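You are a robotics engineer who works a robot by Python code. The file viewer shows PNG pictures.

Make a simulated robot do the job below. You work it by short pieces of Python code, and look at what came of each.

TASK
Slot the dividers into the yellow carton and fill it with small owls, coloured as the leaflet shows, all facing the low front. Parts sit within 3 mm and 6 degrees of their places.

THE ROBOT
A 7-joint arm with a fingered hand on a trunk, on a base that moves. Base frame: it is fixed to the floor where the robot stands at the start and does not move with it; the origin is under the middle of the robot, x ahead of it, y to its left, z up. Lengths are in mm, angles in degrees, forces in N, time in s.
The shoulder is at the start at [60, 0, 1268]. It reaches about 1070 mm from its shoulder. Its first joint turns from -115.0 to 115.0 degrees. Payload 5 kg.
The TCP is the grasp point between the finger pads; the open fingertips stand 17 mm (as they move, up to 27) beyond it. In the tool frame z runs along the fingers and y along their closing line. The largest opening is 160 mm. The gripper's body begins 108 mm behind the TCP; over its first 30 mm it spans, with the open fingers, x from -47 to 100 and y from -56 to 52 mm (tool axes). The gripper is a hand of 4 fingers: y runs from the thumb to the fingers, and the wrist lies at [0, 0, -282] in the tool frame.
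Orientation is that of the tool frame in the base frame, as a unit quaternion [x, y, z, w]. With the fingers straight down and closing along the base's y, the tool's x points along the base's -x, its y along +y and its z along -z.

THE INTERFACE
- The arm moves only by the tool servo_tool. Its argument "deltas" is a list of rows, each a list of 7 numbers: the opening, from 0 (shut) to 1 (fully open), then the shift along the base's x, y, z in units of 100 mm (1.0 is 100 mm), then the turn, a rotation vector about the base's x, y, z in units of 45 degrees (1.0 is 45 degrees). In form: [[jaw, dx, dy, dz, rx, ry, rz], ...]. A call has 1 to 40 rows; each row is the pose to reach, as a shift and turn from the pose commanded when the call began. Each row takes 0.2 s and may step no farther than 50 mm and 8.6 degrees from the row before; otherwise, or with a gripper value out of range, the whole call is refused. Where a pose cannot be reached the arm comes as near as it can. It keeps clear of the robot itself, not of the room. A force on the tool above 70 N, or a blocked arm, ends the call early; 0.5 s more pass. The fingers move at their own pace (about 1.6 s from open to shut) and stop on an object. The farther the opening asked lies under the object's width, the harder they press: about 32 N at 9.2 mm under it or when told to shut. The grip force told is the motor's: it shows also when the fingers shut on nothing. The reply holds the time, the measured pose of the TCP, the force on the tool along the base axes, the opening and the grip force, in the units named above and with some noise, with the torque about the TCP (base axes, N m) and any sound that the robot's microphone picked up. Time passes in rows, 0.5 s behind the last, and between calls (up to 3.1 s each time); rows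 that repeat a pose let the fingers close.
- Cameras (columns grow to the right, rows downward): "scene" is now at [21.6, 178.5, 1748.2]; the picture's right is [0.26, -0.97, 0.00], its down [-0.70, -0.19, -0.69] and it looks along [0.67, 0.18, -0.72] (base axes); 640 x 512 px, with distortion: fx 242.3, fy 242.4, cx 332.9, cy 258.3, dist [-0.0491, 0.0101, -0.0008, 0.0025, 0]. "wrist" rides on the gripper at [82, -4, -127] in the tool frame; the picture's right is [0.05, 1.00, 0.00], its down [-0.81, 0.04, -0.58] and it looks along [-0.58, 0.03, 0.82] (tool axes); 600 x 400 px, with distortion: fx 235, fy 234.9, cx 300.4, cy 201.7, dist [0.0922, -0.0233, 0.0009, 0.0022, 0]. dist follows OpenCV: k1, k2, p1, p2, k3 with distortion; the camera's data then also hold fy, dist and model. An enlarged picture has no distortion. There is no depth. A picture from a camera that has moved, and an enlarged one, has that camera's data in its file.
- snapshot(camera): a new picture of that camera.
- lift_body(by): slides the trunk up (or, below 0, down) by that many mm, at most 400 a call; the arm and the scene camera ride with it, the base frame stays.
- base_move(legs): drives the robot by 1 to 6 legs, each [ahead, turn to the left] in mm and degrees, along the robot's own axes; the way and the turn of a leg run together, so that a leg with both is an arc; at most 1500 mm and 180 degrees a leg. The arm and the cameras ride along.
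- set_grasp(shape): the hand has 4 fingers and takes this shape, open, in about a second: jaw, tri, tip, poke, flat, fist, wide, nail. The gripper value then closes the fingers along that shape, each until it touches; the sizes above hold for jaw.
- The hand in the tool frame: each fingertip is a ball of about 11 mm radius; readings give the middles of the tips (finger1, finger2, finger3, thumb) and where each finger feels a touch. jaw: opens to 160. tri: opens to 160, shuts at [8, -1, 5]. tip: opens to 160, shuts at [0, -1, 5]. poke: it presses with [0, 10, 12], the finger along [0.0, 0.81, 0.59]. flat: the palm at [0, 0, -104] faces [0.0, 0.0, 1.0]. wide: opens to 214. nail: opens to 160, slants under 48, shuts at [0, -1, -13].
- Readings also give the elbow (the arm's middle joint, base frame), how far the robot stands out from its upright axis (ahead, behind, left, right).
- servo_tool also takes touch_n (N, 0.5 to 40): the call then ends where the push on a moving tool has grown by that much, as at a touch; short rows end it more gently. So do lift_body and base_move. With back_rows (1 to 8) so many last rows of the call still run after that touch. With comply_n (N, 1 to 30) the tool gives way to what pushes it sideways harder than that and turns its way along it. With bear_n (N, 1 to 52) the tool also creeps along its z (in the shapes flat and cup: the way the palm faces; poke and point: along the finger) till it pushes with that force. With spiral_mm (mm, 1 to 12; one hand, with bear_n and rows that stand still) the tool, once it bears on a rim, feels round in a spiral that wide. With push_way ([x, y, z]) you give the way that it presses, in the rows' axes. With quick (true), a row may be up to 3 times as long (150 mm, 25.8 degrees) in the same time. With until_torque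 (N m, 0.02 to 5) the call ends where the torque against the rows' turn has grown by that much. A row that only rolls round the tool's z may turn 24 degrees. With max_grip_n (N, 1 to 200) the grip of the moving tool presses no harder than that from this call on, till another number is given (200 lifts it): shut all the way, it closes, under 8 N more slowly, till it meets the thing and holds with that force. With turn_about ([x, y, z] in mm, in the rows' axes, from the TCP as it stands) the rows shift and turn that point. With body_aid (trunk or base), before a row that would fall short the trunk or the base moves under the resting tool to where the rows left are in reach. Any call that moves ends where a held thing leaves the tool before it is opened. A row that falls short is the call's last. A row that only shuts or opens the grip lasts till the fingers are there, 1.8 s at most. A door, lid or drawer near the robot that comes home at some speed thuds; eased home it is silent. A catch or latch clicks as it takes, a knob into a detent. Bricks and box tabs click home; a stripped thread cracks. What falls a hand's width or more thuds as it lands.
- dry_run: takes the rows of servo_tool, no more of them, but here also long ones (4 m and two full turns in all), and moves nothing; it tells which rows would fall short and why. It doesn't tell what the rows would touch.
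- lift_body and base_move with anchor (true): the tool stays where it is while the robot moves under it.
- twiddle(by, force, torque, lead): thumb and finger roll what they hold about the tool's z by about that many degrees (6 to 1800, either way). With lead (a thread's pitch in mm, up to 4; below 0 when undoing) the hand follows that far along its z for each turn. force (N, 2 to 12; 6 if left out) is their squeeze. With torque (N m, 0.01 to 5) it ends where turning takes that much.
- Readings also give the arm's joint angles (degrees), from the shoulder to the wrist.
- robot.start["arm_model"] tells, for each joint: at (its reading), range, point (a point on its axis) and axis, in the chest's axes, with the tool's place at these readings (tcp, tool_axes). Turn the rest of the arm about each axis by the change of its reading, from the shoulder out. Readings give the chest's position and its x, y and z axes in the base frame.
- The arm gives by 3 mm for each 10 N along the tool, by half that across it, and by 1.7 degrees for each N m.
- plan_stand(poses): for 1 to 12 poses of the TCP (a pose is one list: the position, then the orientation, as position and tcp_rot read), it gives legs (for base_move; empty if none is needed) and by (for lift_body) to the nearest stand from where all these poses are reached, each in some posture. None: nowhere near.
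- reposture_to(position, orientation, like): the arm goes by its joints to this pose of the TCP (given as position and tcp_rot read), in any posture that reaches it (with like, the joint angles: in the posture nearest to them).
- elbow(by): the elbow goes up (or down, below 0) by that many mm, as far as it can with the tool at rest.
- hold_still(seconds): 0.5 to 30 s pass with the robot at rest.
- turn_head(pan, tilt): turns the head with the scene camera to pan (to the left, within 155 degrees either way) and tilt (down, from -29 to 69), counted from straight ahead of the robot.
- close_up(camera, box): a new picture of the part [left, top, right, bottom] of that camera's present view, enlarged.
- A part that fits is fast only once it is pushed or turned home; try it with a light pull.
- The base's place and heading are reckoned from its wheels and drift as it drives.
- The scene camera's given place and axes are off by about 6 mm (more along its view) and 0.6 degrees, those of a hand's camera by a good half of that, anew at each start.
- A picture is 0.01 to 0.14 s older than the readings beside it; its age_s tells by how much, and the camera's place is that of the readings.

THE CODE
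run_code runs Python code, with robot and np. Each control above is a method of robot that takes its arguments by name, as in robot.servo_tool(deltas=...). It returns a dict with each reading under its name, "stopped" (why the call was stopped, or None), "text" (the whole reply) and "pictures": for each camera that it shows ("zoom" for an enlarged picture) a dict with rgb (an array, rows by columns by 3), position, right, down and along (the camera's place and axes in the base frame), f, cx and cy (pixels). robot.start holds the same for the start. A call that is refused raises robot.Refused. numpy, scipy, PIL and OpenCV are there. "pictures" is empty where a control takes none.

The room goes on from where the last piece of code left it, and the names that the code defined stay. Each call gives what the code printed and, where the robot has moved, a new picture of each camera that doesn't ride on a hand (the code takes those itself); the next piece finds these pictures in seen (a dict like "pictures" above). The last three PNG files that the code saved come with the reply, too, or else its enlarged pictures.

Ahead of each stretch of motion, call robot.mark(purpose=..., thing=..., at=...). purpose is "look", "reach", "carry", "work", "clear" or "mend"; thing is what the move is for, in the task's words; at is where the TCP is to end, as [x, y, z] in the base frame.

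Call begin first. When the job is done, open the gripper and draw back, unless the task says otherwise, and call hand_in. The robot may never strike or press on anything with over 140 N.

Request:
begin()

```text
The code runs in /workdir/runs/start0.
clock: 0.0
position: [447.1, -270.0, 1048.4]
tcp_rot: [0.0, 1.0, 0.0, 0.0]
wrist_force: [-0.3, 0.5, 0.2]
torque: [-0.04, 0.02, -0.01]
grip_width: 160.1
finger_force: 0.0
shape: jaw
fingertips: [[30.5, 89.6, 7.6], [0.5, 89.5, 6.4], [-29.9, 90.0, 7.0], [0.3, -92.3, 4.2]]
joint angles: [34.7, 23.4, -0.4, 116.9, -11.7, 46.1, -137.3]
elbow: [216.0, -108.5, 1606.2]
trunk travel left (down, up): [-877.0, 113.0]
robot x, y, heading: [-3.6, -1.5, 0.1]
stands out: [513.0, 302.0, 345.0, 378.0]
chest position: [-0.1, 0.5, 1267.2]
chest axes: [[1.0, 0.0, 0.0], [0.0, 1.0, 0.0], [0.0, 0.0, 1.0]]
head pan, tilt: [15.1, 46.1]
at 0 s; pictures: scene
```

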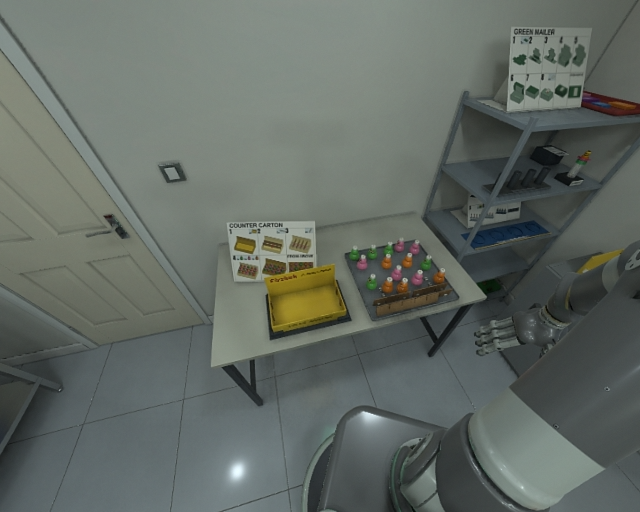

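```python
import numpy as np, cv2
from PIL import Image
print({k:v for k,v in robot.start.items() if k not in ('pictures','text')})
r=robot.close_up(camera="scene", box=[220,210,330,298]); Image.fromarray(r['pictures']['zoom']['rgb']).save('a.png')
print({k:v for k,v in r['pictures']['zoom'].items() if k!='rgb'}, r['pictures']['zoom']['rgb'].shape)
r=robot.close_up(camera="scene", box=[250,255,360,343]); Image.fromarray(r['pictures']['zoom']['rgb']).save('b.png')
r=robot.close_up(camera="scene", box=[340,230,465,330]); Image.fromarray(r['pictures']['zoom']['rgb']).save('c.png')
```

```text
{'stopped': None, 'clock': 0.0, 'position': [447.1, -270.0, 1048.4], 'tcp_rot': [0.0, 1.0, 0.0, 0.0], 'wrist_force': [-0.3, 0.5, 0.2], 'torque': [-0.04, 0.02, -0.01], 'grip_width': 160.1, 'finger_force': 0.0, 'shape': 'jaw', 'fingertips': [[30.5, 89.6, 7.6], [0.5, 89.5, 6.4], [-29.9, 90.0, 7.0], [0.3, -92.3, 4.2]], 'joint angles': [34.7, 23.4, -0.4, 116.9, -11.7, 46.1, -137.3], 'elbow': [216.0, -108.5, 1606.2], 'trunk travel left (down, up)': [-877.0, 113.0], 'robot x, y, heading': [-3.6, -1.5, 0.1], 'stands out': [513.0, 302.0, 345.0, 378.0], 'chest position': [-0.1, 0.5, 1267.2], 'chest axes': [[1.0, 0.0, 0.0], [0.0, 1.0, 0.0], [0.0, 0.0, 1.0]], 'head pan, tilt': [15.1, 46.1], 'arm_model': {'at': [34.7, 23.4, -0.36, 116.91, -11.71, 46.15, -137.3], 'range': [[-112.0, 112.0], [-18.0, 155.0], [-147.0, 147.0], [2.0, 147.0], [-164.0, 164.0], [-164.0, 164.0], [-172.0, 172.0]], 'point': [[60.0, 0.0, -99.9], [59.9, 0.0, 0.1], [97.8, -26.2, 106.6], [215.9, -108.3, 339.4], [306.5, -172.0, 267.9], [446.1, -270.4, 62.2], [446.1, -270.4, -7.8]], 'axis': [[0.0, 0.0, -1.0], [0.5693, 0.8221, 0.0], [0.3265, -0.2261, 0.9178], [0.574, 0.8188, -0.0025], [0.5219, -0.3682, -0.7695], [0.6369, 0.5875, -0.4992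], [0.0009, 0.0007, -1.0]], 'slides': [False, False, False, False, False, False, False], 'tcp': [446.3, -270.2, -219.5], 'tool_axes': [[-1.0, 0.0001, -0.0009], [0.0001, 1.0, 0.0007], [0.0009, 0.0007, -1.0]]}}
{'position': array([  21.6,  178.5, 1748.2]), 'right': array([ 0.261 , -0.9653,  0.    ]), 'down': array([-0.6962, -0.1882, -0.6928]), 'along': array([ 0.6687,  0.1809, -0.7212]), 'f': 1386.3, 'cx': 656.5, 'cy': 280.5, 'age_s': 0.029} (512, 640, 3)
at 0 s; pictures: a.png, b.png, c.png
```

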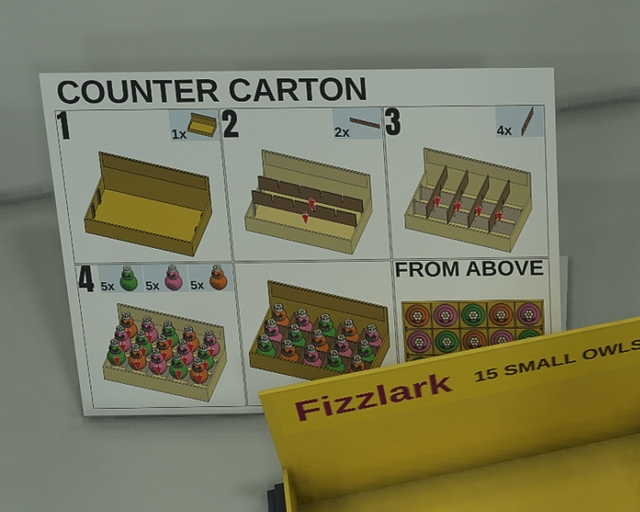

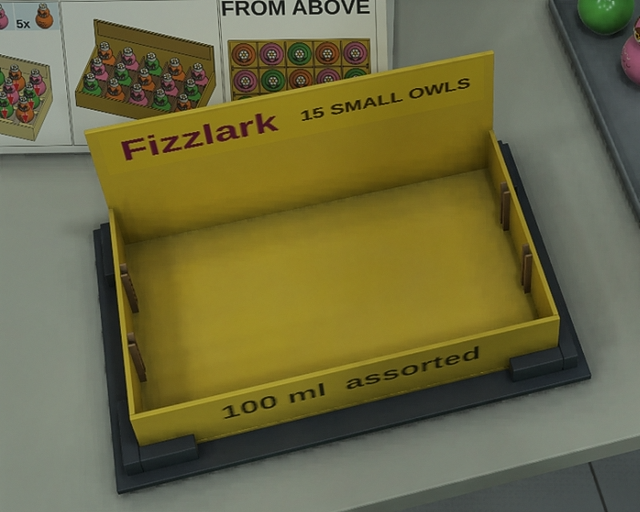

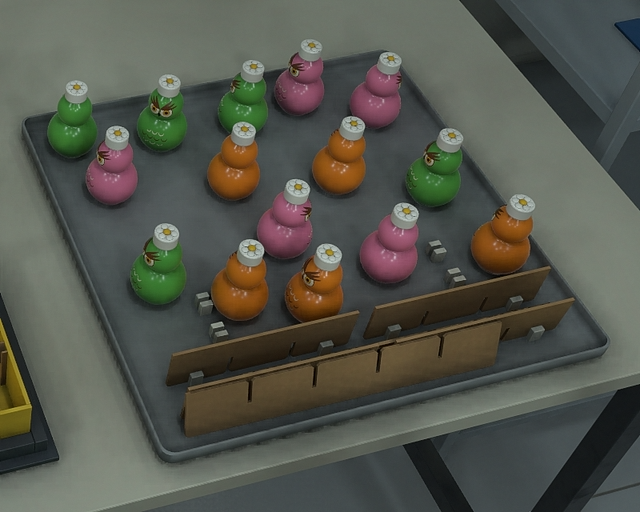

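```python
def zoom(box,name=None,cam="scene"):
    r=robot.close_up(camera=cam, box=list(box)); p=r['pictures']['zoom']
    if name: Image.fromarray(p['rgb']).save(name)
    return p
p=zoom([258,250,322,290],'a.png')
p=zoom([232,222,318,262],'b.png')
p=zoom([365,275,455,330],'c.png')
```

```text
at 0 s; pictures: a.png, b.png, c.png
```

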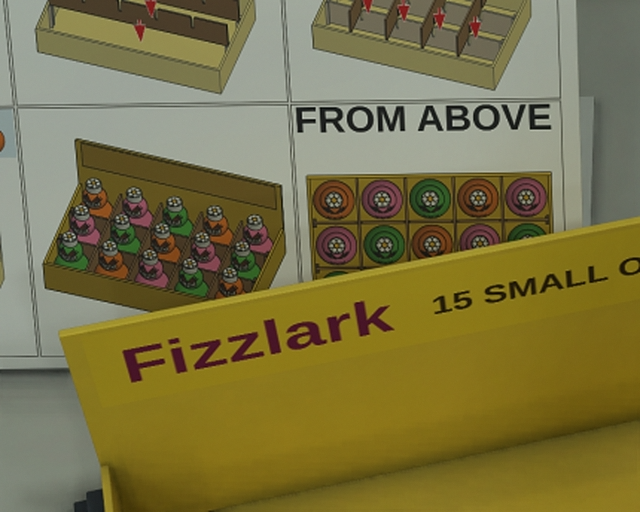

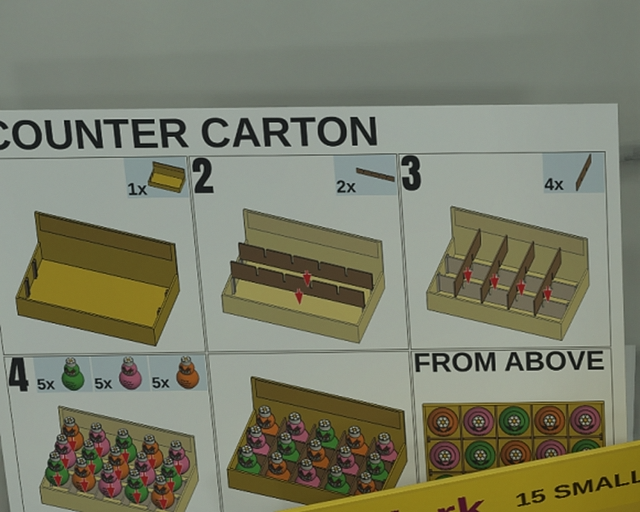

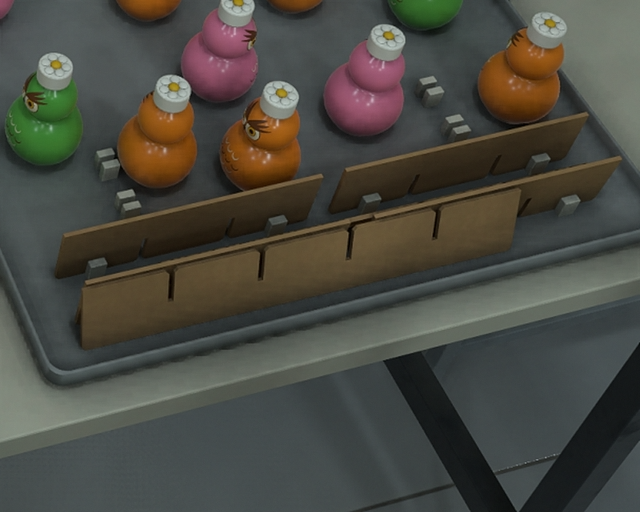

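```python
p=zoom([368,290,408,322],'a.png')
p=zoom([408,277,458,317],'b.png')
p=zoom([440,80,640,260],'c.png')
```

```text
at 0 s; pictures: a.png, b.png, c.png
```

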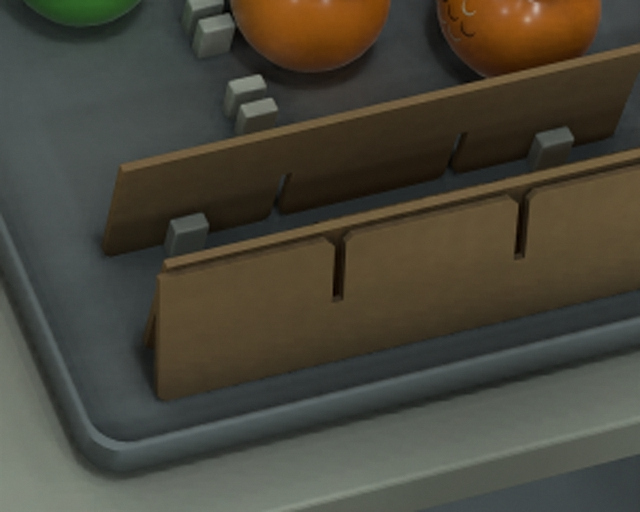

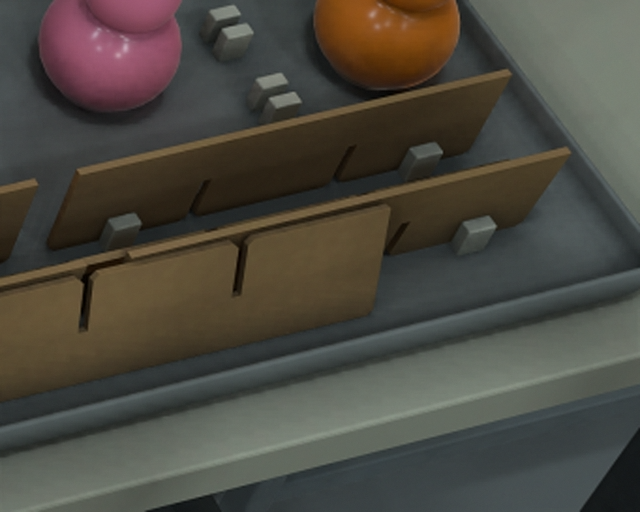

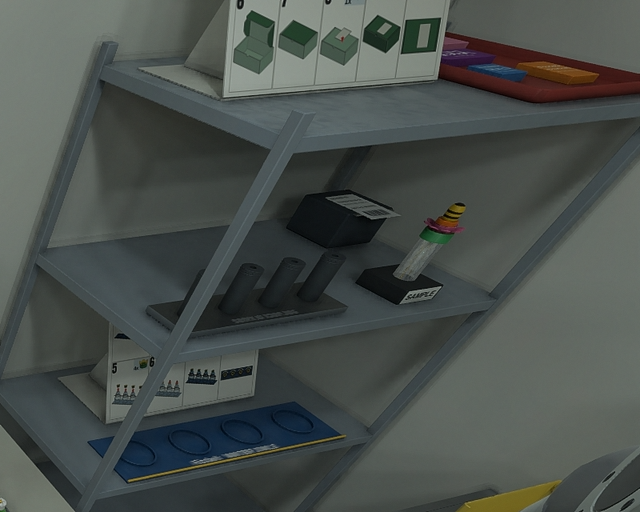

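```python
S0=robot.snapshot(camera="scene")['pictures']['scene']
Z0={}
for nm,b in dict(carton=[255,258,360,342],tray1=[345,235,450,319],tray2=[360,250,465,334],leaf=[222,215,327,299]).items():
    Z0[nm]=zoom(b)
robot.mark(purpose="look", thing="dividers", at=[447,-270,1048])
r=robot.turn_head(pan=-70, tilt=40)
print(r['text'])
```

```text
clock: 2.0
position: [447.1, -270.0, 1048.4]
tcp_rot: [0.0, 1.0, 0.0, 0.0]
wrist_force: [0.1, 0.0, -0.8]
torque: [0.02, -0.01, 0.02]
grip_width: 160.1
finger_force: 0.0
shape: jaw
fingertips: [[30.5, 89.6, 7.6], [0.5, 89.5, 6.4], [-29.9, 90.0, 7.0], [0.3, -92.3, 4.2]]
joint angles: [34.7, 23.4, -0.4, 116.9, -11.7, 46.1, -137.3]
elbow: [216.0, -108.5, 1606.2]
trunk travel left (down, up): [-877.0, 113.0]
robot x, y, heading: [-3.6, -1.5, 0.1]
stands out: [513.0, 302.0, 345.0, 378.0]
chest position: [-0.1, 0.4, 1267.2]
chest axes: [[1.0, 0.0, 0.0], [0.0, 1.0, 0.0], [0.0, 0.0, 1.0]]
head pan, tilt: [-70.0, 40.1]
at 2 s; pictures: scene, 013_zoom.png, 014_zoom.png, 015_zoom.png
```

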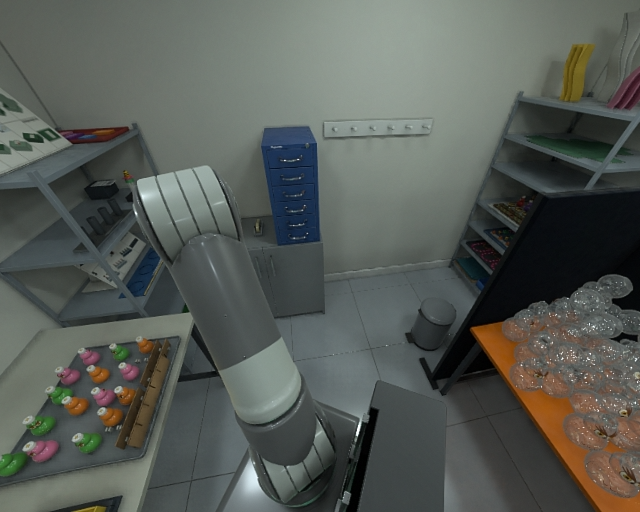

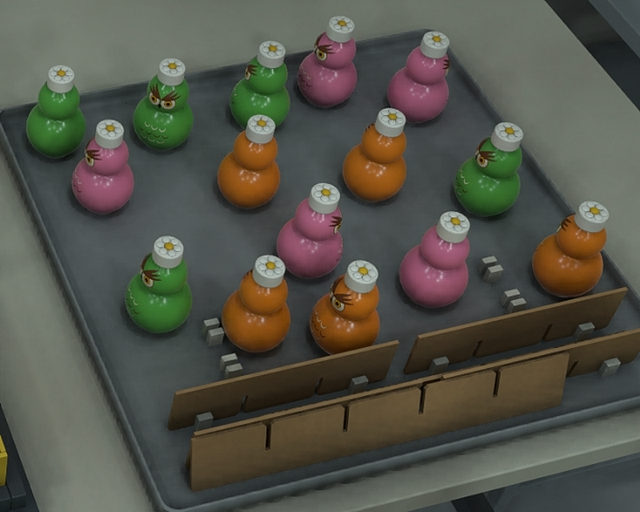

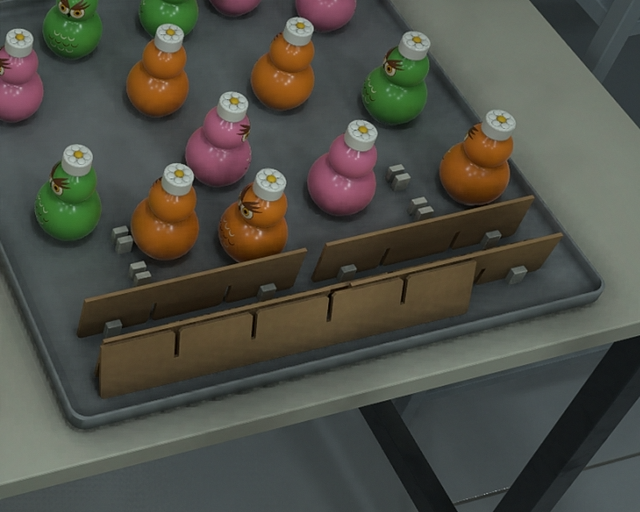

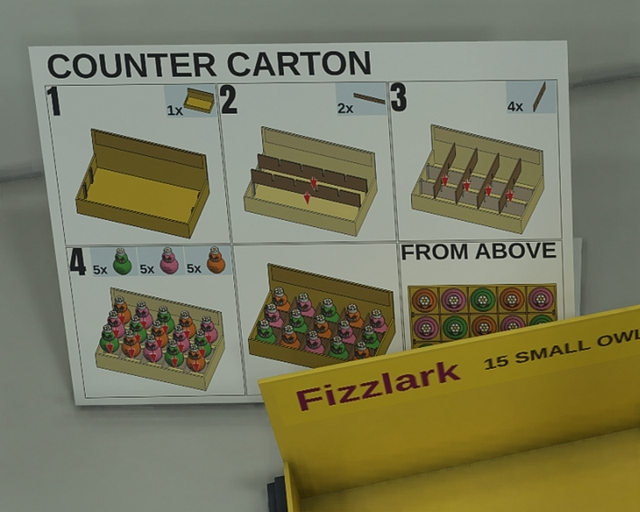

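```python
S1=seen['scene']
print({k:v for k,v in S1.items() if k!='rgb'})
Z1={}
Z1['div']=zoom([70,335,220,455],'a.png')
Z1['tray']=zoom([0,330,190,482],'b.png')
p=zoom([100,395,175,455],'c.png')
```

```text
{'position': array([ -29.3,   72.4, 1757.5]), 'right': array([-0.9395, -0.3424,  0.    ]), 'down': array([-0.2204,  0.6046, -0.7654]), 'along': array([ 0.2621, -0.7191, -0.6435]), 'f': 242.3, 'cx': 332.9, 'cy': 258.3, 'fy': 242.4, 'dist': array([-0.0491,  0.0101, -0.0008,  0.0025,  0.    ]), 'model': 'radial', 'age_s': 0.026}
at 2 s; pictures: a.png, b.png, c.png
```

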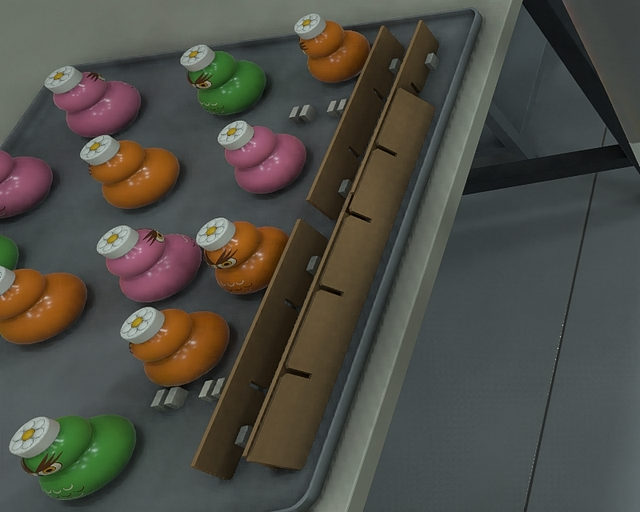

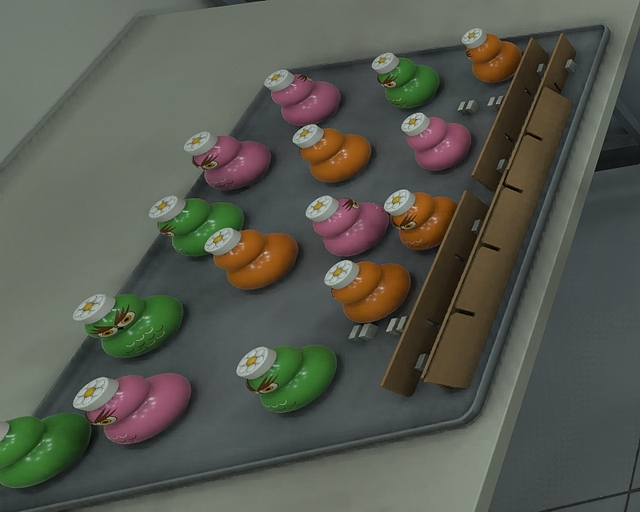

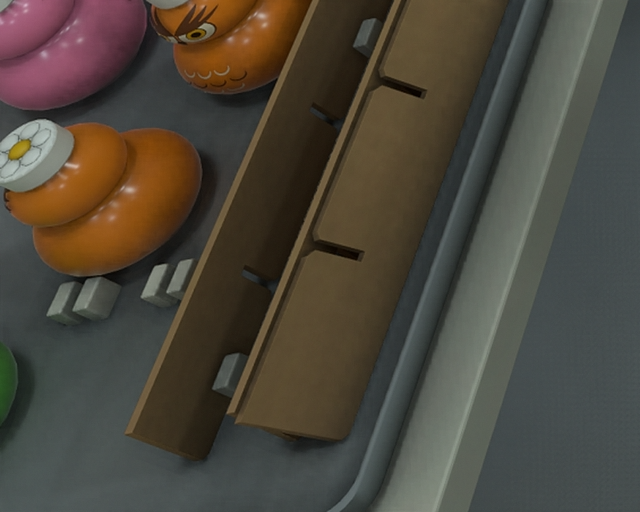

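```python
p=zoom([210,120,370,270],'a.png')
p=zoom([440,30,640,290],'b.png')
p=zoom([0,100,220,330],'c.png')
```

```text
at 2 s; pictures: a.png, b.png, c.png
```

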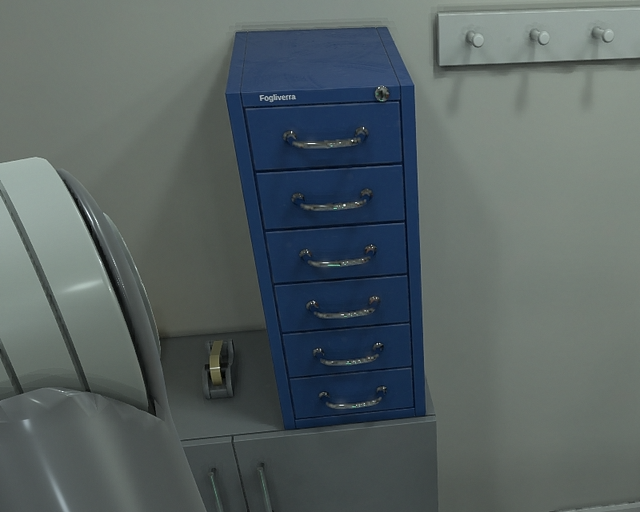

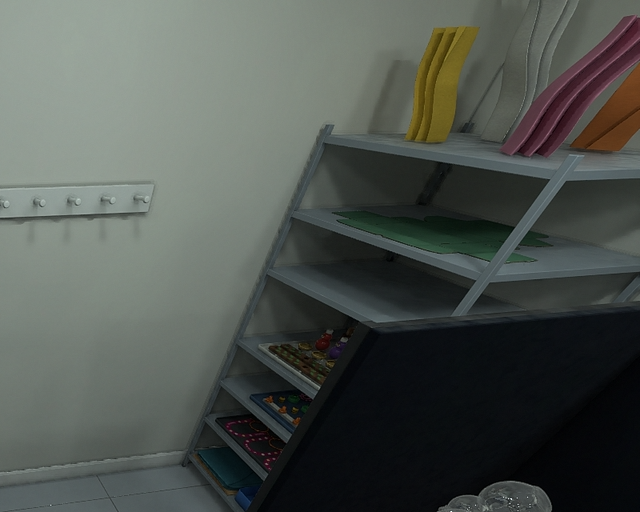

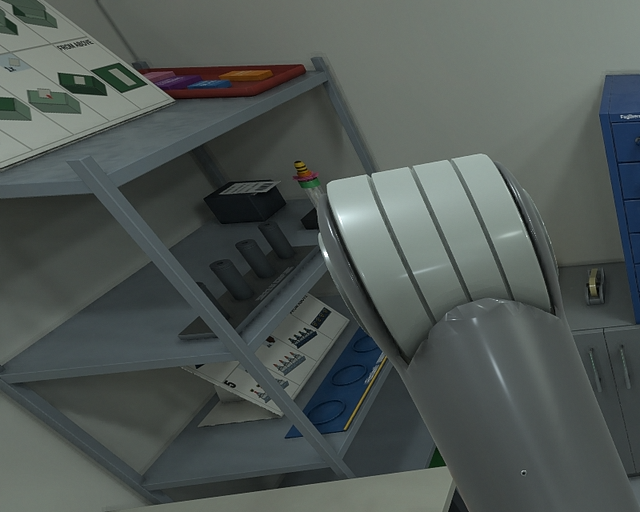

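```python
def ray(p,u,v):
    if 'dist' in p and p['dist'] is not None:
        K=np.array([[p['f'],0,p['cx']],[0,p.get('fy',p['f']),p['cy']],[0,0,1.]])
        xy=cv2.undistortPointsIter(np.array([[[u,v]]],float),K,np.array(p['dist'],float),None,None,(3,50,1e-9))[0,0]
    else:
        xy=[(u-p['cx'])/p['f'],(v-p['cy'])/p['f']]
    d=xy[0]*np.array(p['right'])+xy[1]*np.array(p['down'])+np.array(p['along'])
    return np.array(p['position'],float),d/np.linalg.norm(d)
def onz(p,u,v,z):
    o,d=ray(p,u,v); return o+d*(z-o[2])/d[2]
def tri(*obs):
    A=np.zeros((3,3));b=np.zeros(3);R=[]
    for p,u,v in obs:
        o,d=ray(p,u,v);M=np.eye(3)-np.outer(d,d);A+=M;b+=M@o;R.append((o,M))
    X=np.linalg.solve(A,b)
    return X,[round(float(np.linalg.norm(M@(X-o))),1) for o,M in R]
def proj(p,X):
    X=np.atleast_2d(np.array(X,float))-np.array(p['position'])
    x=X@np.array(p['right']);y=X@np.array(p['down']);z=X@np.array(p['along'])
    x=x/z;y=y/z
    if 'dist' in p and p['dist'] is not None:
        k1,k2,p1,p2,k3=p['dist'];r2=x*x+y*y;c=1+k1*r2+k2*r2**2+k3*r2**3
        x,y=x*c+2*p1*x*y+p2*(r2+2*x*x),y*c+p1*(r2+2*y*y)+2*p2*x*y
    return np.c_[x*p['f']+p['cx'],y*p.get('fy',p['f'])+p['cy']]
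np.set_printoptions(precision=1,suppress=True,linewidth=160)
A=Z0['tray1'];B=Z1['tray']
for a,b in [((168,246),(255,360)),((269,265),(340,274)),((361,271),(398,200)),((453,222),(415,123)),((593,212),(473,38)),((508,132),(385,62)),((172,68),(92,306)),((109,130),(93,392))]:
    print(tri((A,*a),(B,*b)))
robot.mark(purpose="look", thing="dividers", at=[447,-270,1048])
r=robot.turn_head(pan=100, tilt=40)
```

```text
(array([833.6, 185.1, 813. ]), [7.5, 7.5])
(array([827.6, 102.7, 820.5]), [6.6, 6.6])
(array([840.6,  29.1, 822.6]), [7.9, 7.9])
(array([915.8, -42.1, 820.2]), [7.2, 7.2])
(array([ 937.4, -148.8,  840.6]), [6.7, 6.7])
(array([1032.4,  -85.9,  824.7]), [6.9, 6.9])
(array([1039.8,  213.6,  823.5]), [8.1, 8.1])
(array([947.2, 255.8, 821.1]), [8.1, 8.1])
at 5 s; pictures: scene
```

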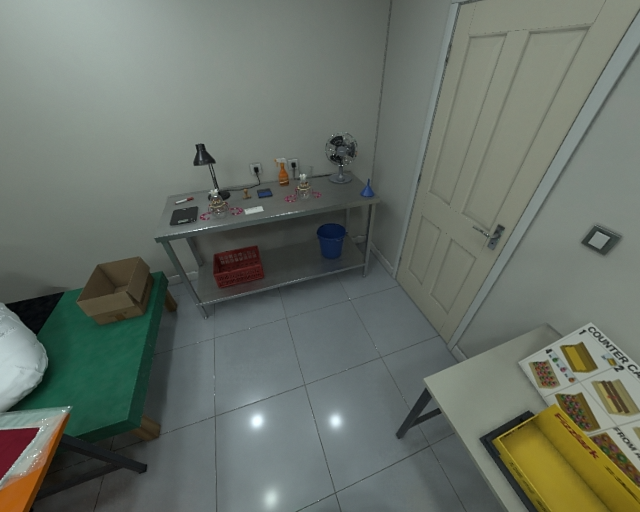

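```python
S2=seen['scene']
print({k:v for k,v in S2.items() if k!='rgb'})
Z2={}
p=zoom([150,130,390,322],'a.png')
Z2['leaf']=zoom([490,320,640,512],'b.png')
p=zoom([0,240,200,460],'c.png')
```

```text
{'position': array([ -75.6,  244.6, 1757.5]), 'right': array([1. , 0.2, 0. ]), 'down': array([ 0.1, -0.6, -0.8]), 'along': array([-0.1,  0.8, -0.6]), 'f': 242.3, 'cx': 332.9, 'cy': 258.3, 'fy': 242.4, 'dist': array([-0.,  0., -0.,  0.,  0.]), 'model': 'radial', 'age_s': 0.05}
at 5 s; pictures: a.png, b.png, c.png
```

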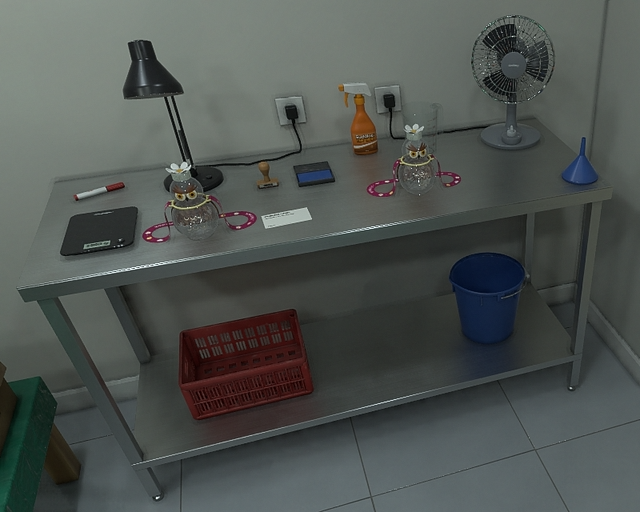

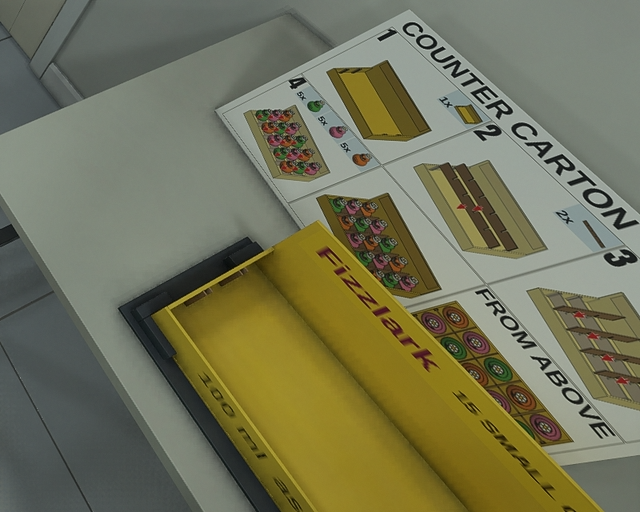

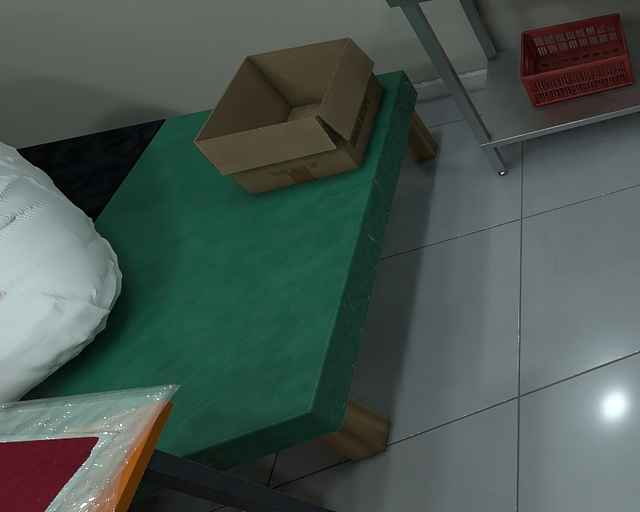

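```python
np.set_printoptions(precision=3,suppress=True,linewidth=160)
Z2['carton']=zoom([475,390,640,512])
Z2['leaf2']=zoom([515,320,640,420])
robot.mark(purpose="look", thing="dividers", at=[447,-270,1048])
r=robot.turn_head(pan=5, tilt=50)
S3=r['pictures']['scene']
p=zoom([180,280,420,472],'a.png')
p=zoom([330,230,560,414],'b.png')
p=zoom([170,170,420,300],'c.png')
```

```text
Traceback (most recent call last):
  File "code9", line 7, in <module>
    S3=r['pictures']['scene']
       ~~~~~~~~~~~~~^^^^^^^^^
KeyError: 'scene'
at 7 s; pictures: scene, 029_zoom.png, 030_zoom.png
```

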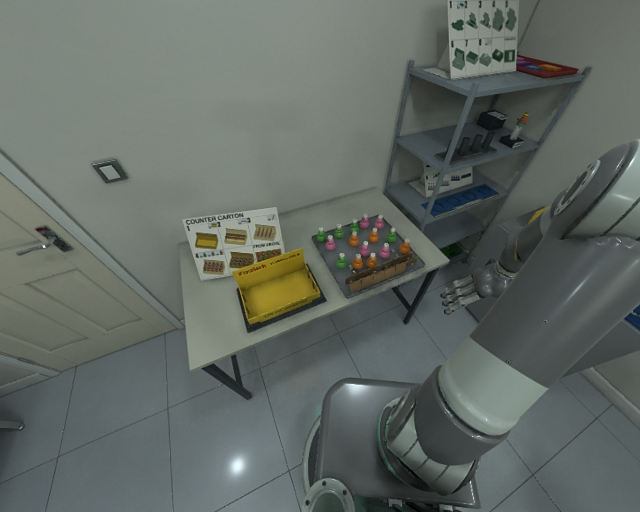

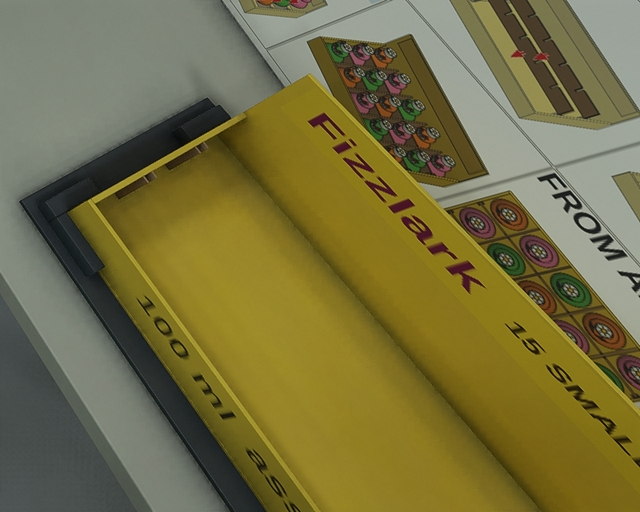

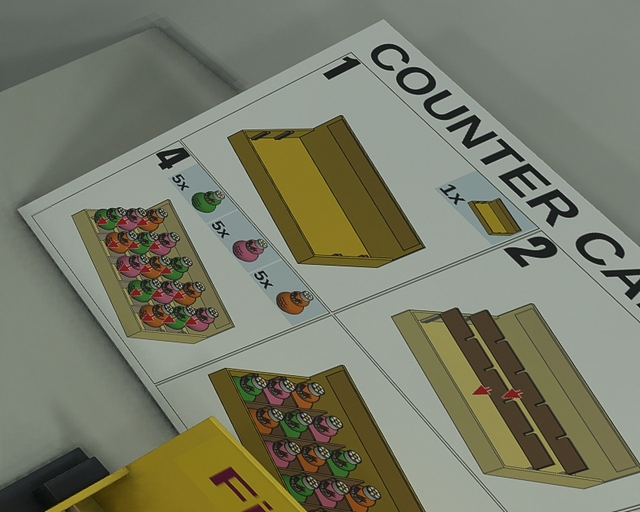

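```python
S3=seen['scene']
p=zoom([180,280,420,472],'a.png')
p=zoom([330,200,520,352],'b.png')
p=zoom([170,170,400,354],'c.png')
```

```text
at 7 s; pictures: a.png, b.png, c.png
```

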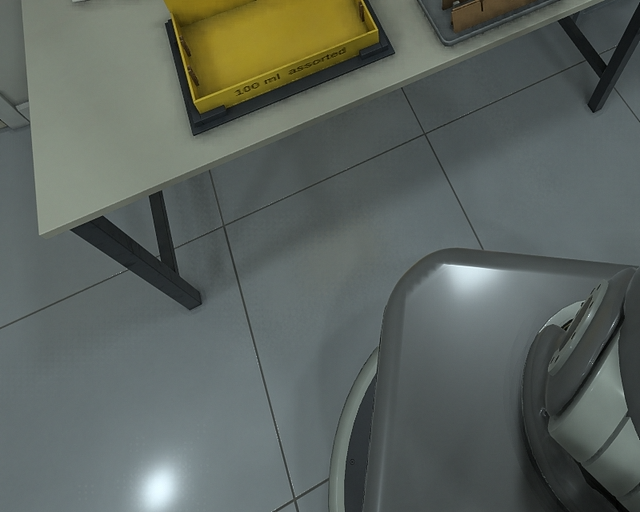

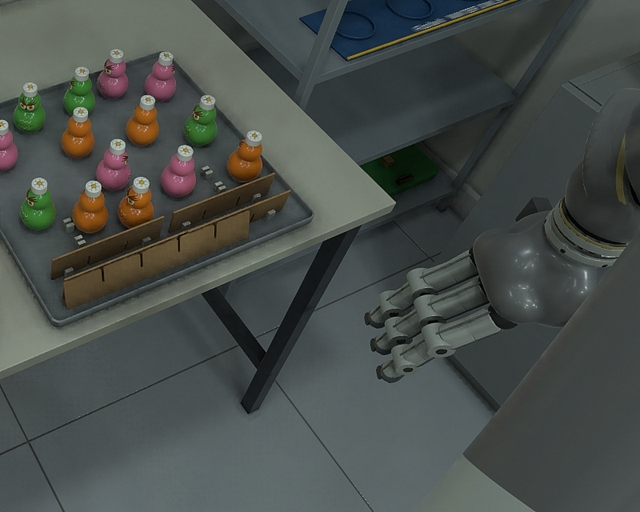

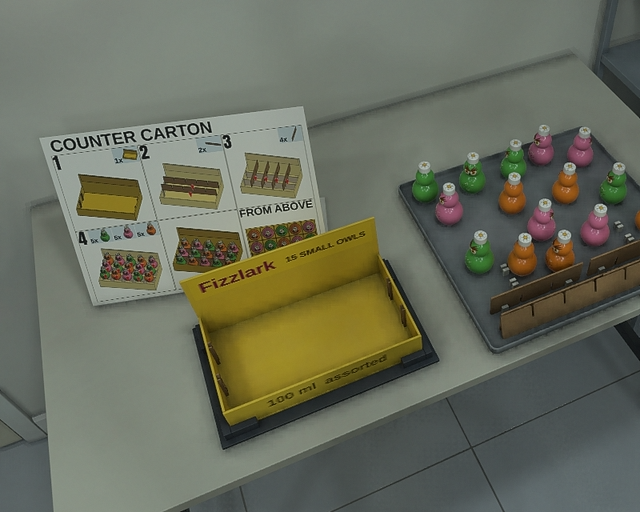

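```python
from scipy.spatial.transform import Rotation as Rot
from scipy.optimize import least_squares
Z3={}
for nm,b in dict(carton=[225,240,335,328],tray1=[308,205,428,301],leaf=[180,200,290,288]).items():
    Z3[nm]=zoom(b)
def match(pa,pb):
    out=[]
    sift=cv2.AffineFeature_create(cv2.SIFT_create(2000)) 
    def feat(p):
        g=cv2.cvtColor(p['rgb'],cv2.COLOR_RGB2GRAY); return sift.detectAndCompute(g,None)
    ka,da=feat(pa);kb,db=feat(pb)
    m=cv2.BFMatcher().knnMatch(da,db,k=2)
    for a,b in m:
        if a.distance<0.7*b.distance: out.append((*ka[a.queryIdx].pt,*kb[a.trainIdx].pt))
    return np.array(out)
for z in (740,):
    for nm,uv in dict(FL=(211,367),FR=(487,297),BR=(414,211),BL=(218,244),trayFL=(373,321),trayFR=(459,298),trayBL=(344,253),trayBR=(416,240),holdFL=(270,339),holdFR=(352,320),holdBL=(266,295),holdBR=(337,279)).items():
        print(nm,onz(S0,*uv,z))
print('legs',onz(S0,261,404,0),onz(S0,431,356,0))
print('wall',onz(S0,210,324,0))
```

```text
FL [228.534 753.722 740.   ]
FR [ 896.798 -393.407  740.   ]
BR [1559.408   -5.138  740.   ]
BL [ 888.471 1152.149  740.   ]
trayFL [615.784 146.963 740.   ]
trayFR [ 854.031 -252.997  740.   ]
trayBL [1015.258  379.56   740.   ]
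trayBR [1244.565  -28.003  740.   ]
holdFL [407.997 570.668 740.   ]
holdFR [595.667 242.069 740.   ]
holdBL [619.024 691.493 740.   ]
holdBR [814.36  370.347 740.   ]
legs [265.716 725.972   0.   ] [ 875.861 -328.954    0.   ]
wall [ 674.824 1382.621    0.   ]
at 7 s; pictures: 036_zoom.png, 037_zoom.png, 038_zoom.png
```

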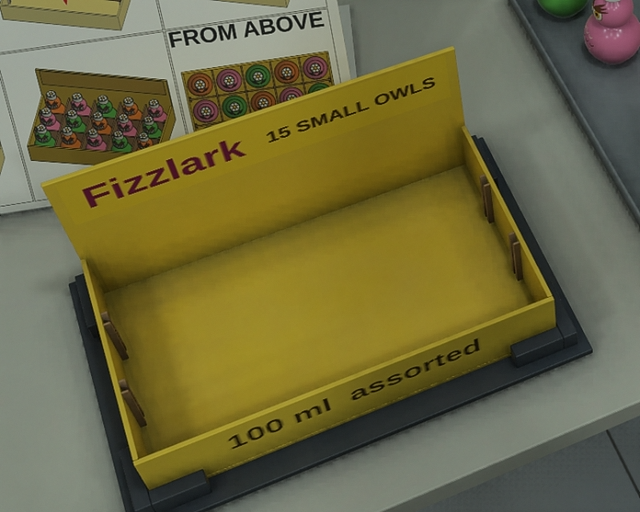

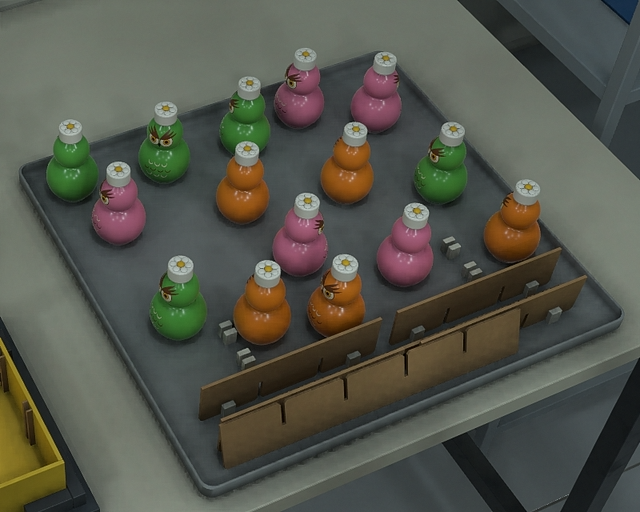

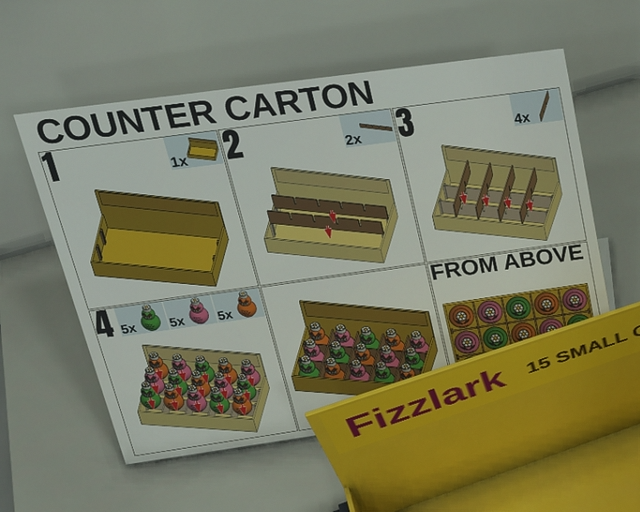

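```python
import time
t=time.time()
views=[S0,S1,S2,S3,Z0['tray1'],Z1['tray'],Z3['tray1'],Z0['leaf'],Z2['leaf'],Z3['leaf'],Z2['carton'],Z0['carton'],Z3['carton'],Z2['leaf2'],Z1['div'],Z0['tray2']]
sift=cv2.AffineFeature_create(cv2.SIFT_create(600),3)
F=[sift.detectAndCompute(cv2.cvtColor(p['rgb'],cv2.COLOR_RGB2GRAY),None) for p in views]
print([len(f[0]) for f in F],time.time()-t)
def rays(p,uv):
    uv=np.atleast_2d(np.array(uv,float))
    if p.get('dist') is not None:
        K=np.array([[p['f'],0,p['cx']],[0,p.get('fy',p['f']),p['cy']],[0,0,1.]])
        xy=cv2.undistortPointsIter(uv[:,None,:].copy(),K,np.array(p['dist'],float),None,None,(3,50,1e-9))[:,0]
    else: xy=(uv-[p['cx'],p['cy']])/p['f']
    d=np.c_[xy,np.ones(len(xy))]
    return d/np.linalg.norm(d,axis=1)[:,None]
def Rc(p):
    M=np.c_[p['right'],p['down'],p['along']]
    U,_,Vt=np.linalg.svd(M); return U@Vt
pairs=[(0,1),(0,2),(0,3),(3,1),(3,2),(4,5),(6,5),(4,6),(7,8),(9,8),(7,9),(11,10),(12,10),(11,12),(7,13),(9,13),(15,14)]
MM=[]
for i,j in pairs:
    m=cv2.BFMatcher().knnMatch(F[i][1],F[j][1],k=2)
    g=np.array([(*F[i][0][a.queryIdx].pt,*F[j][0][a.trainIdx].pt) for a,b in m if a.distance<0.75*b.distance])
    if len(g)<3: continue
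    da=rays(views[i],g[:,:2]);db=rays(views[j],g[:,2:])
    wa=da@Rc(views[i]).T;wb=db@Rc(views[j]).T
    bl=views[j]['position']-views[i]['position']
    n=np.cross(bl,wa);n/=np.linalg.norm(n,axis=1)[:,None]
    e=(n*wb).sum(1); ang=np.degrees(np.arccos((wa*wb).sum(1).clip(-1,1)))
    k=(abs(e)<0.03)&(ang<12)
    print(i,j,len(g),k.sum(),np.degrees(np.median(e[k])) if k.any() else None)
    if k.sum()>3: MM.append((i,j,da[k],db[k]))
```

```text
[6880, 6972, 4557, 7167, 7288, 6705, 6647, 10757, 9740, 10754, 7683, 7195, 8047, 9353, 6061, 6040] 49.17303204536438
0 1 326 297 0.5643917800177309
0 2 350 305 0.7712566241491831
0 3 2505 2472 0.08801878537620071
3 1 394 326 0.45111665207243895
3 2 355 326 0.8316837536042602
4 5 1074 841 0.6957633930023384
6 5 1007 827 0.5881869818851654
4 6 2176 1974 0.11140767403661934
7 8 2136 1978 0.7254617154368816
9 8 2100 1969 0.7823563234988465
7 9 3740 3641 0.11357478661888984
11 10 1223 1154 0.7848035836214877
12 10 1224 1146 0.8359277743534055
11 12 2117 2067 0.11508243851645354
7 13 1674 1510 0.72823255777312
9 13 1633 1505 0.772814572547326
15 14 889 721 0.716330166509173
at 7 s; pictures: none, as the robot has not moved
```

```python
def res(x):
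    dR=Rot.from_rotvec(x[:3]/1000).as_matrix();out=[]
    for i,j,da,db in MM:
        Ri=Rc(views[i]);Rj=Rc(views[j])
        wa=da@(Ri@dR).T;wb=db@(Rj@dR).T
        bl=views[j]['position']+Rj@x[3:]-views[i]['position']-Ri@x[3:]
        n=np.cross(bl,wa);n/=np.linalg.norm(n,axis=1)[:,None]
        out.append((n*wb).sum(1)*1000/np.sqrt(max(1,len(da)/100)))
    out.append(x[:3]/8);out.append(x[3:]/5)
    return np.concatenate(out)
s=least_squares(res,np.zeros(6),loss='soft_l1',f_scale=0.5)
print(s.x,np.median(abs(s.fun)),np.sqrt(np.diag(np.linalg.inv(s.jac.T@s.jac))))
CAL={'scene':s.x.copy(),'wrist':np.zeros(6)}
def fix(p,cam='scene',x=None):
    x=CAL[cam] if x is None else x
    R=Rc(p);R2=R@Rot.from_rotvec(x[:3]/1000).as_matrix()
    q=dict(p);q['position']=np.array(p['position'])+R@x[3:];q['right'],q['down'],q['along']=R2.T
    return q
A=fix(Z0['tray1']);B=fix(Z1['tray'])
for a,b in [((168,246),(255,360)),((269,265),(340,274)),((361,271),(398,200)),((453,222),(415,123)),((593,212),(473,38)),((508,132),(385,62)),((172,68),(92,306)),((109,130),(93,392))]:
    print(tri((A,*a),(B,*b)))
```

```text
[-1.295  1.622 -5.889  6.827  3.521  0.343] 0.10777987106574875 [0.224 1.371 1.305 0.458 1.557 5.042]
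(array([790.52 , 178.26 , 849.081]), [0.4, 0.4])
(array([784.311,  99.538, 857.326]), [1.4, 1.4])
(array([803.177,  28.589, 852.632]), [0.1, 0.1])
(array([874.035, -39.517, 852.055]), [0.9, 0.9])
(array([ 896.971, -142.399,  870.065]), [1.4, 1.4])
(array([984.829, -80.931, 857.446]), [1.2, 1.2])
(array([984.244, 205.871, 861.492]), [0.2, 0.2])
(array([896.241, 245.873, 859.051]), [0.2, 0.2])
at 7 s; pictures: none, as the robot has not moved
```

```python
P0=fix(S0)
pts={nm:onz(P0,*uv,765) for nm,uv in dict(FL=(211,367),FR=(487,297),BR=(414,211),BL=(218,244),trayFL=(373,321),trayFR=(459,298),trayBL=(344,253),trayBR=(416,240),holdFL=(270,339),holdFR=(352,320),holdBL=(266,295),holdBR=(337,279)).items()}
u=(pts['FR']-pts['FL'])[:2];u/=np.linalg.norm(u);n=np.array([-u[1],u[0]]);print(u,n,np.degrees(np.arctan2(n[1],n[0])))
for k,v in pts.items(): print(k,v[:2]@n,v[:2]@u)
caps=[(61,74),(172,68),(272,51),(341,25),(435,40),(109,130),(261,124),(391,118),(508,132),(324,194),(453,222),(593,212),(168,246),(269,265),(361,271)]
for c in caps:
    v=onz(A,*c,857);print(c,v,v[:2]@n,v[:2]@u)
# robot body
for uv in [(360,408),(335,440),(440,430)]:
    print(uv,onz(P0,*uv,1130),onz(P0,*uv,1050))
print('base ring',onz(P0,312,465,250),onz(P0,333,434,250))
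```

```text
[ 0.508 -0.861] [0.861 0.508] 30.526415263616848
FL 557.6270755221173 -512.1178091509637
FR 557.6270755221174 780.8483104705998
BR 1304.4776443483634 778.7276124961024
BL 1302.570172680811 -521.4049677257593
trayFL 585.987896474659 186.4005125160898
trayFR 590.4646292808869 640.9586407289287
trayBL 1034.549944334651 187.0908724768869
trayBR 1028.7698506540937 643.1226700056204
holdFL 618.6280873520788 -271.14449794357455
holdFR 615.5836975121415 96.54829832339054
holdBL 854.1688489749486 -268.7771206789828
holdBR 861.5979780774619 96.1946958962493
(61, 74) [954.739 299.434 857.   ] 974.5008670201099 227.01456326026877
(172, 68) [988.845 206.107 857.   ] 956.4753291325593 324.730182944897
(272, 51) [1035.187  122.886  857.   ] 954.1229810920236 419.9547515289407
(341, 25) [1087.561   65.695  857.   ] 970.1889560738998 495.82169226275687
(435, 40) [1089.844  -17.999  857.   ] 929.6433303418904 569.0749180947581
(109, 130) [898.006 246.103 857.   ] 898.541993697059 244.13754203556348
(261, 124) [940.028 122.197 857.   ] 871.8033344866102 372.2137939499362
(391, 118) [977.358  15.341 857.   ] 849.6839344082631 483.22053347304785
(508, 132) [987.048 -81.638 857.   ] 808.7716580656926 571.6794805704637
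(324, 194) [873.235  63.65  857.   ] 784.530250940619 388.7189435317112
(453, 222) [870.549 -38.782 857.   ] 730.187882979761 475.5891142841754
(593, 212) [ 911.964 -147.833  857.   ] 710.4715244050111 590.5610944012776
(168, 246) [784.265 178.048 857.   ] 765.9987184473855 244.98576522924603
(269, 265) [786.308  98.997 857.   ] 727.6059261542099 314.1178287169197
(361, 271) [799.511  29.232 857.   ] 703.5423604918952 380.9196183545514
(360, 408) [ 159.493  143.568 1130.   ] [ 177.473  139.962 1050.   ]
(335, 440) [  86.949  182.248 1130.   ] [  95.499  183.67  1050.   ]
(440, 430) [ 161.772  -29.81  1130.   ] [ 180.048  -55.95  1050.   ]
base ring [ 54.252 278.512 250.   ] [203.099 214.301 250.   ]
at 7 s; pictures: none, as the robot has not moved
```

```python
from scipy.optimize import fsolve
def arcs(legs,p=(-3.6,-1.5,0.1)):
    x,y,h=p
    for d,t in legs:
        tr=np.radians(t);c=d*np.sinc(tr/2/np.pi)
        x+=c*np.cos(np.radians(h)+tr/2);y+=c*np.sin(np.radians(h)+tr/2);h+=t
    return np.array([x,y,h])
goal=np.r_[275*n+185*u,30.5]
sol=fsolve(lambda v:arcs([[v[0],v[1]],[v[0],v[2]]])-goal,[170,-20,50]);print(sol,goal)
tcp_end=np.r_[goal[:2]+450*n+268*u,1048]
robot.mark(purpose="reach", thing="dividers", at=[float(a) for a in tcp_end])
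r=robot.base_move(legs=[[float(sol[0]),float(sol[1])],[float(sol[0]),float(sol[2])]])
print(r['text'])
```

```text
[172.362 -21.404  51.804] [330.852 -19.676  30.5  ]
clock: 11.1
position: [867.7, -21.6, 1048.7]
tcp_rot: [-0.269, 0.963, 0.001, 0.0]
wrist_force: [0.1, -1.1, -0.6]
torque: [0.01, 0.0, 0.01]
grip_width: 160.1
finger_force: 0.1
shape: jaw
fingertips: [[30.1, 90.1, 5.6], [-0.6, 89.7, 6.0], [-30.6, 89.5, 6.2], [0.3, -92.3, 4.2]]
joint angles: [34.7, 23.3, -0.4, 116.9, -11.8, 46.2, -137.3]
elbow: [589.4, -2.0, 1606.8]
trunk travel left (down, up): [-877.0, 113.0]
robot x, y, heading: [346.6, -23.2, 30.9]
stands out: [512.0, 302.0, 345.0, 379.0]
chest position: [347.0, -21.0, 1268.6]
chest axes: [[0.8557, 0.5174, 0.0003], [-0.5174, 0.8557, 0.0002], [-0.0002, -0.0003, 1.0]]
head pan, tilt: [5.0, 49.9]
at 11 s; pictures: scene
```

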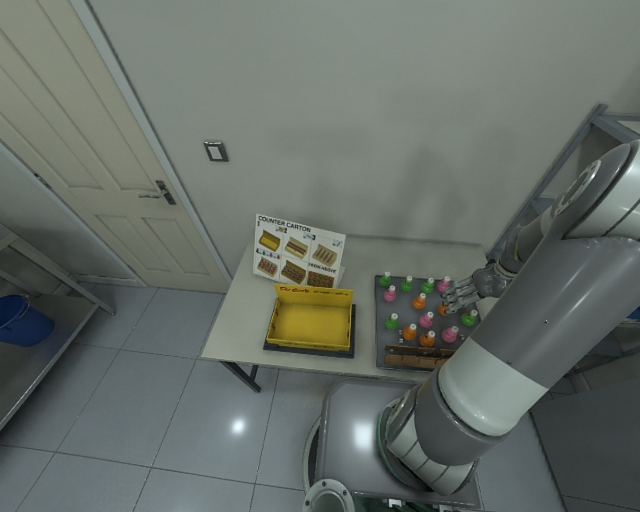

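```python
S4=seen['scene']
Z4={}
Z4['carton']=zoom([255,275,362,361],'a.png')
Z4['leaf']=zoom([245,208,355,296],'b.png')
Z4['tray']=zoom([368,270,493,370])
W0=robot.snapshot(camera="wrist")['pictures']['wrist'];Image.fromarray(W0['rgb']).resize((1200,800),Image.LANCZOS).save('c.png')
print({k:v for k,v in W0.items() if k!='rgb'})
```

```text
{'position': array([ 799.2,  -66.8, 1176.2]), 'right': array([-0.561,  0.828,  0.   ]), 'down': array([0.675, 0.458, 0.579]), 'along': array([ 0.479,  0.325, -0.816]), 'f': 235.0, 'cx': 300.4, 'cy': 201.7, 'fy': 234.9, 'dist': array([ 0.092, -0.023,  0.001,  0.002,  0.   ]), 'model': 'radial', 'age_s': 0.049}
at 11 s; pictures: a.png, b.png, c.png
```

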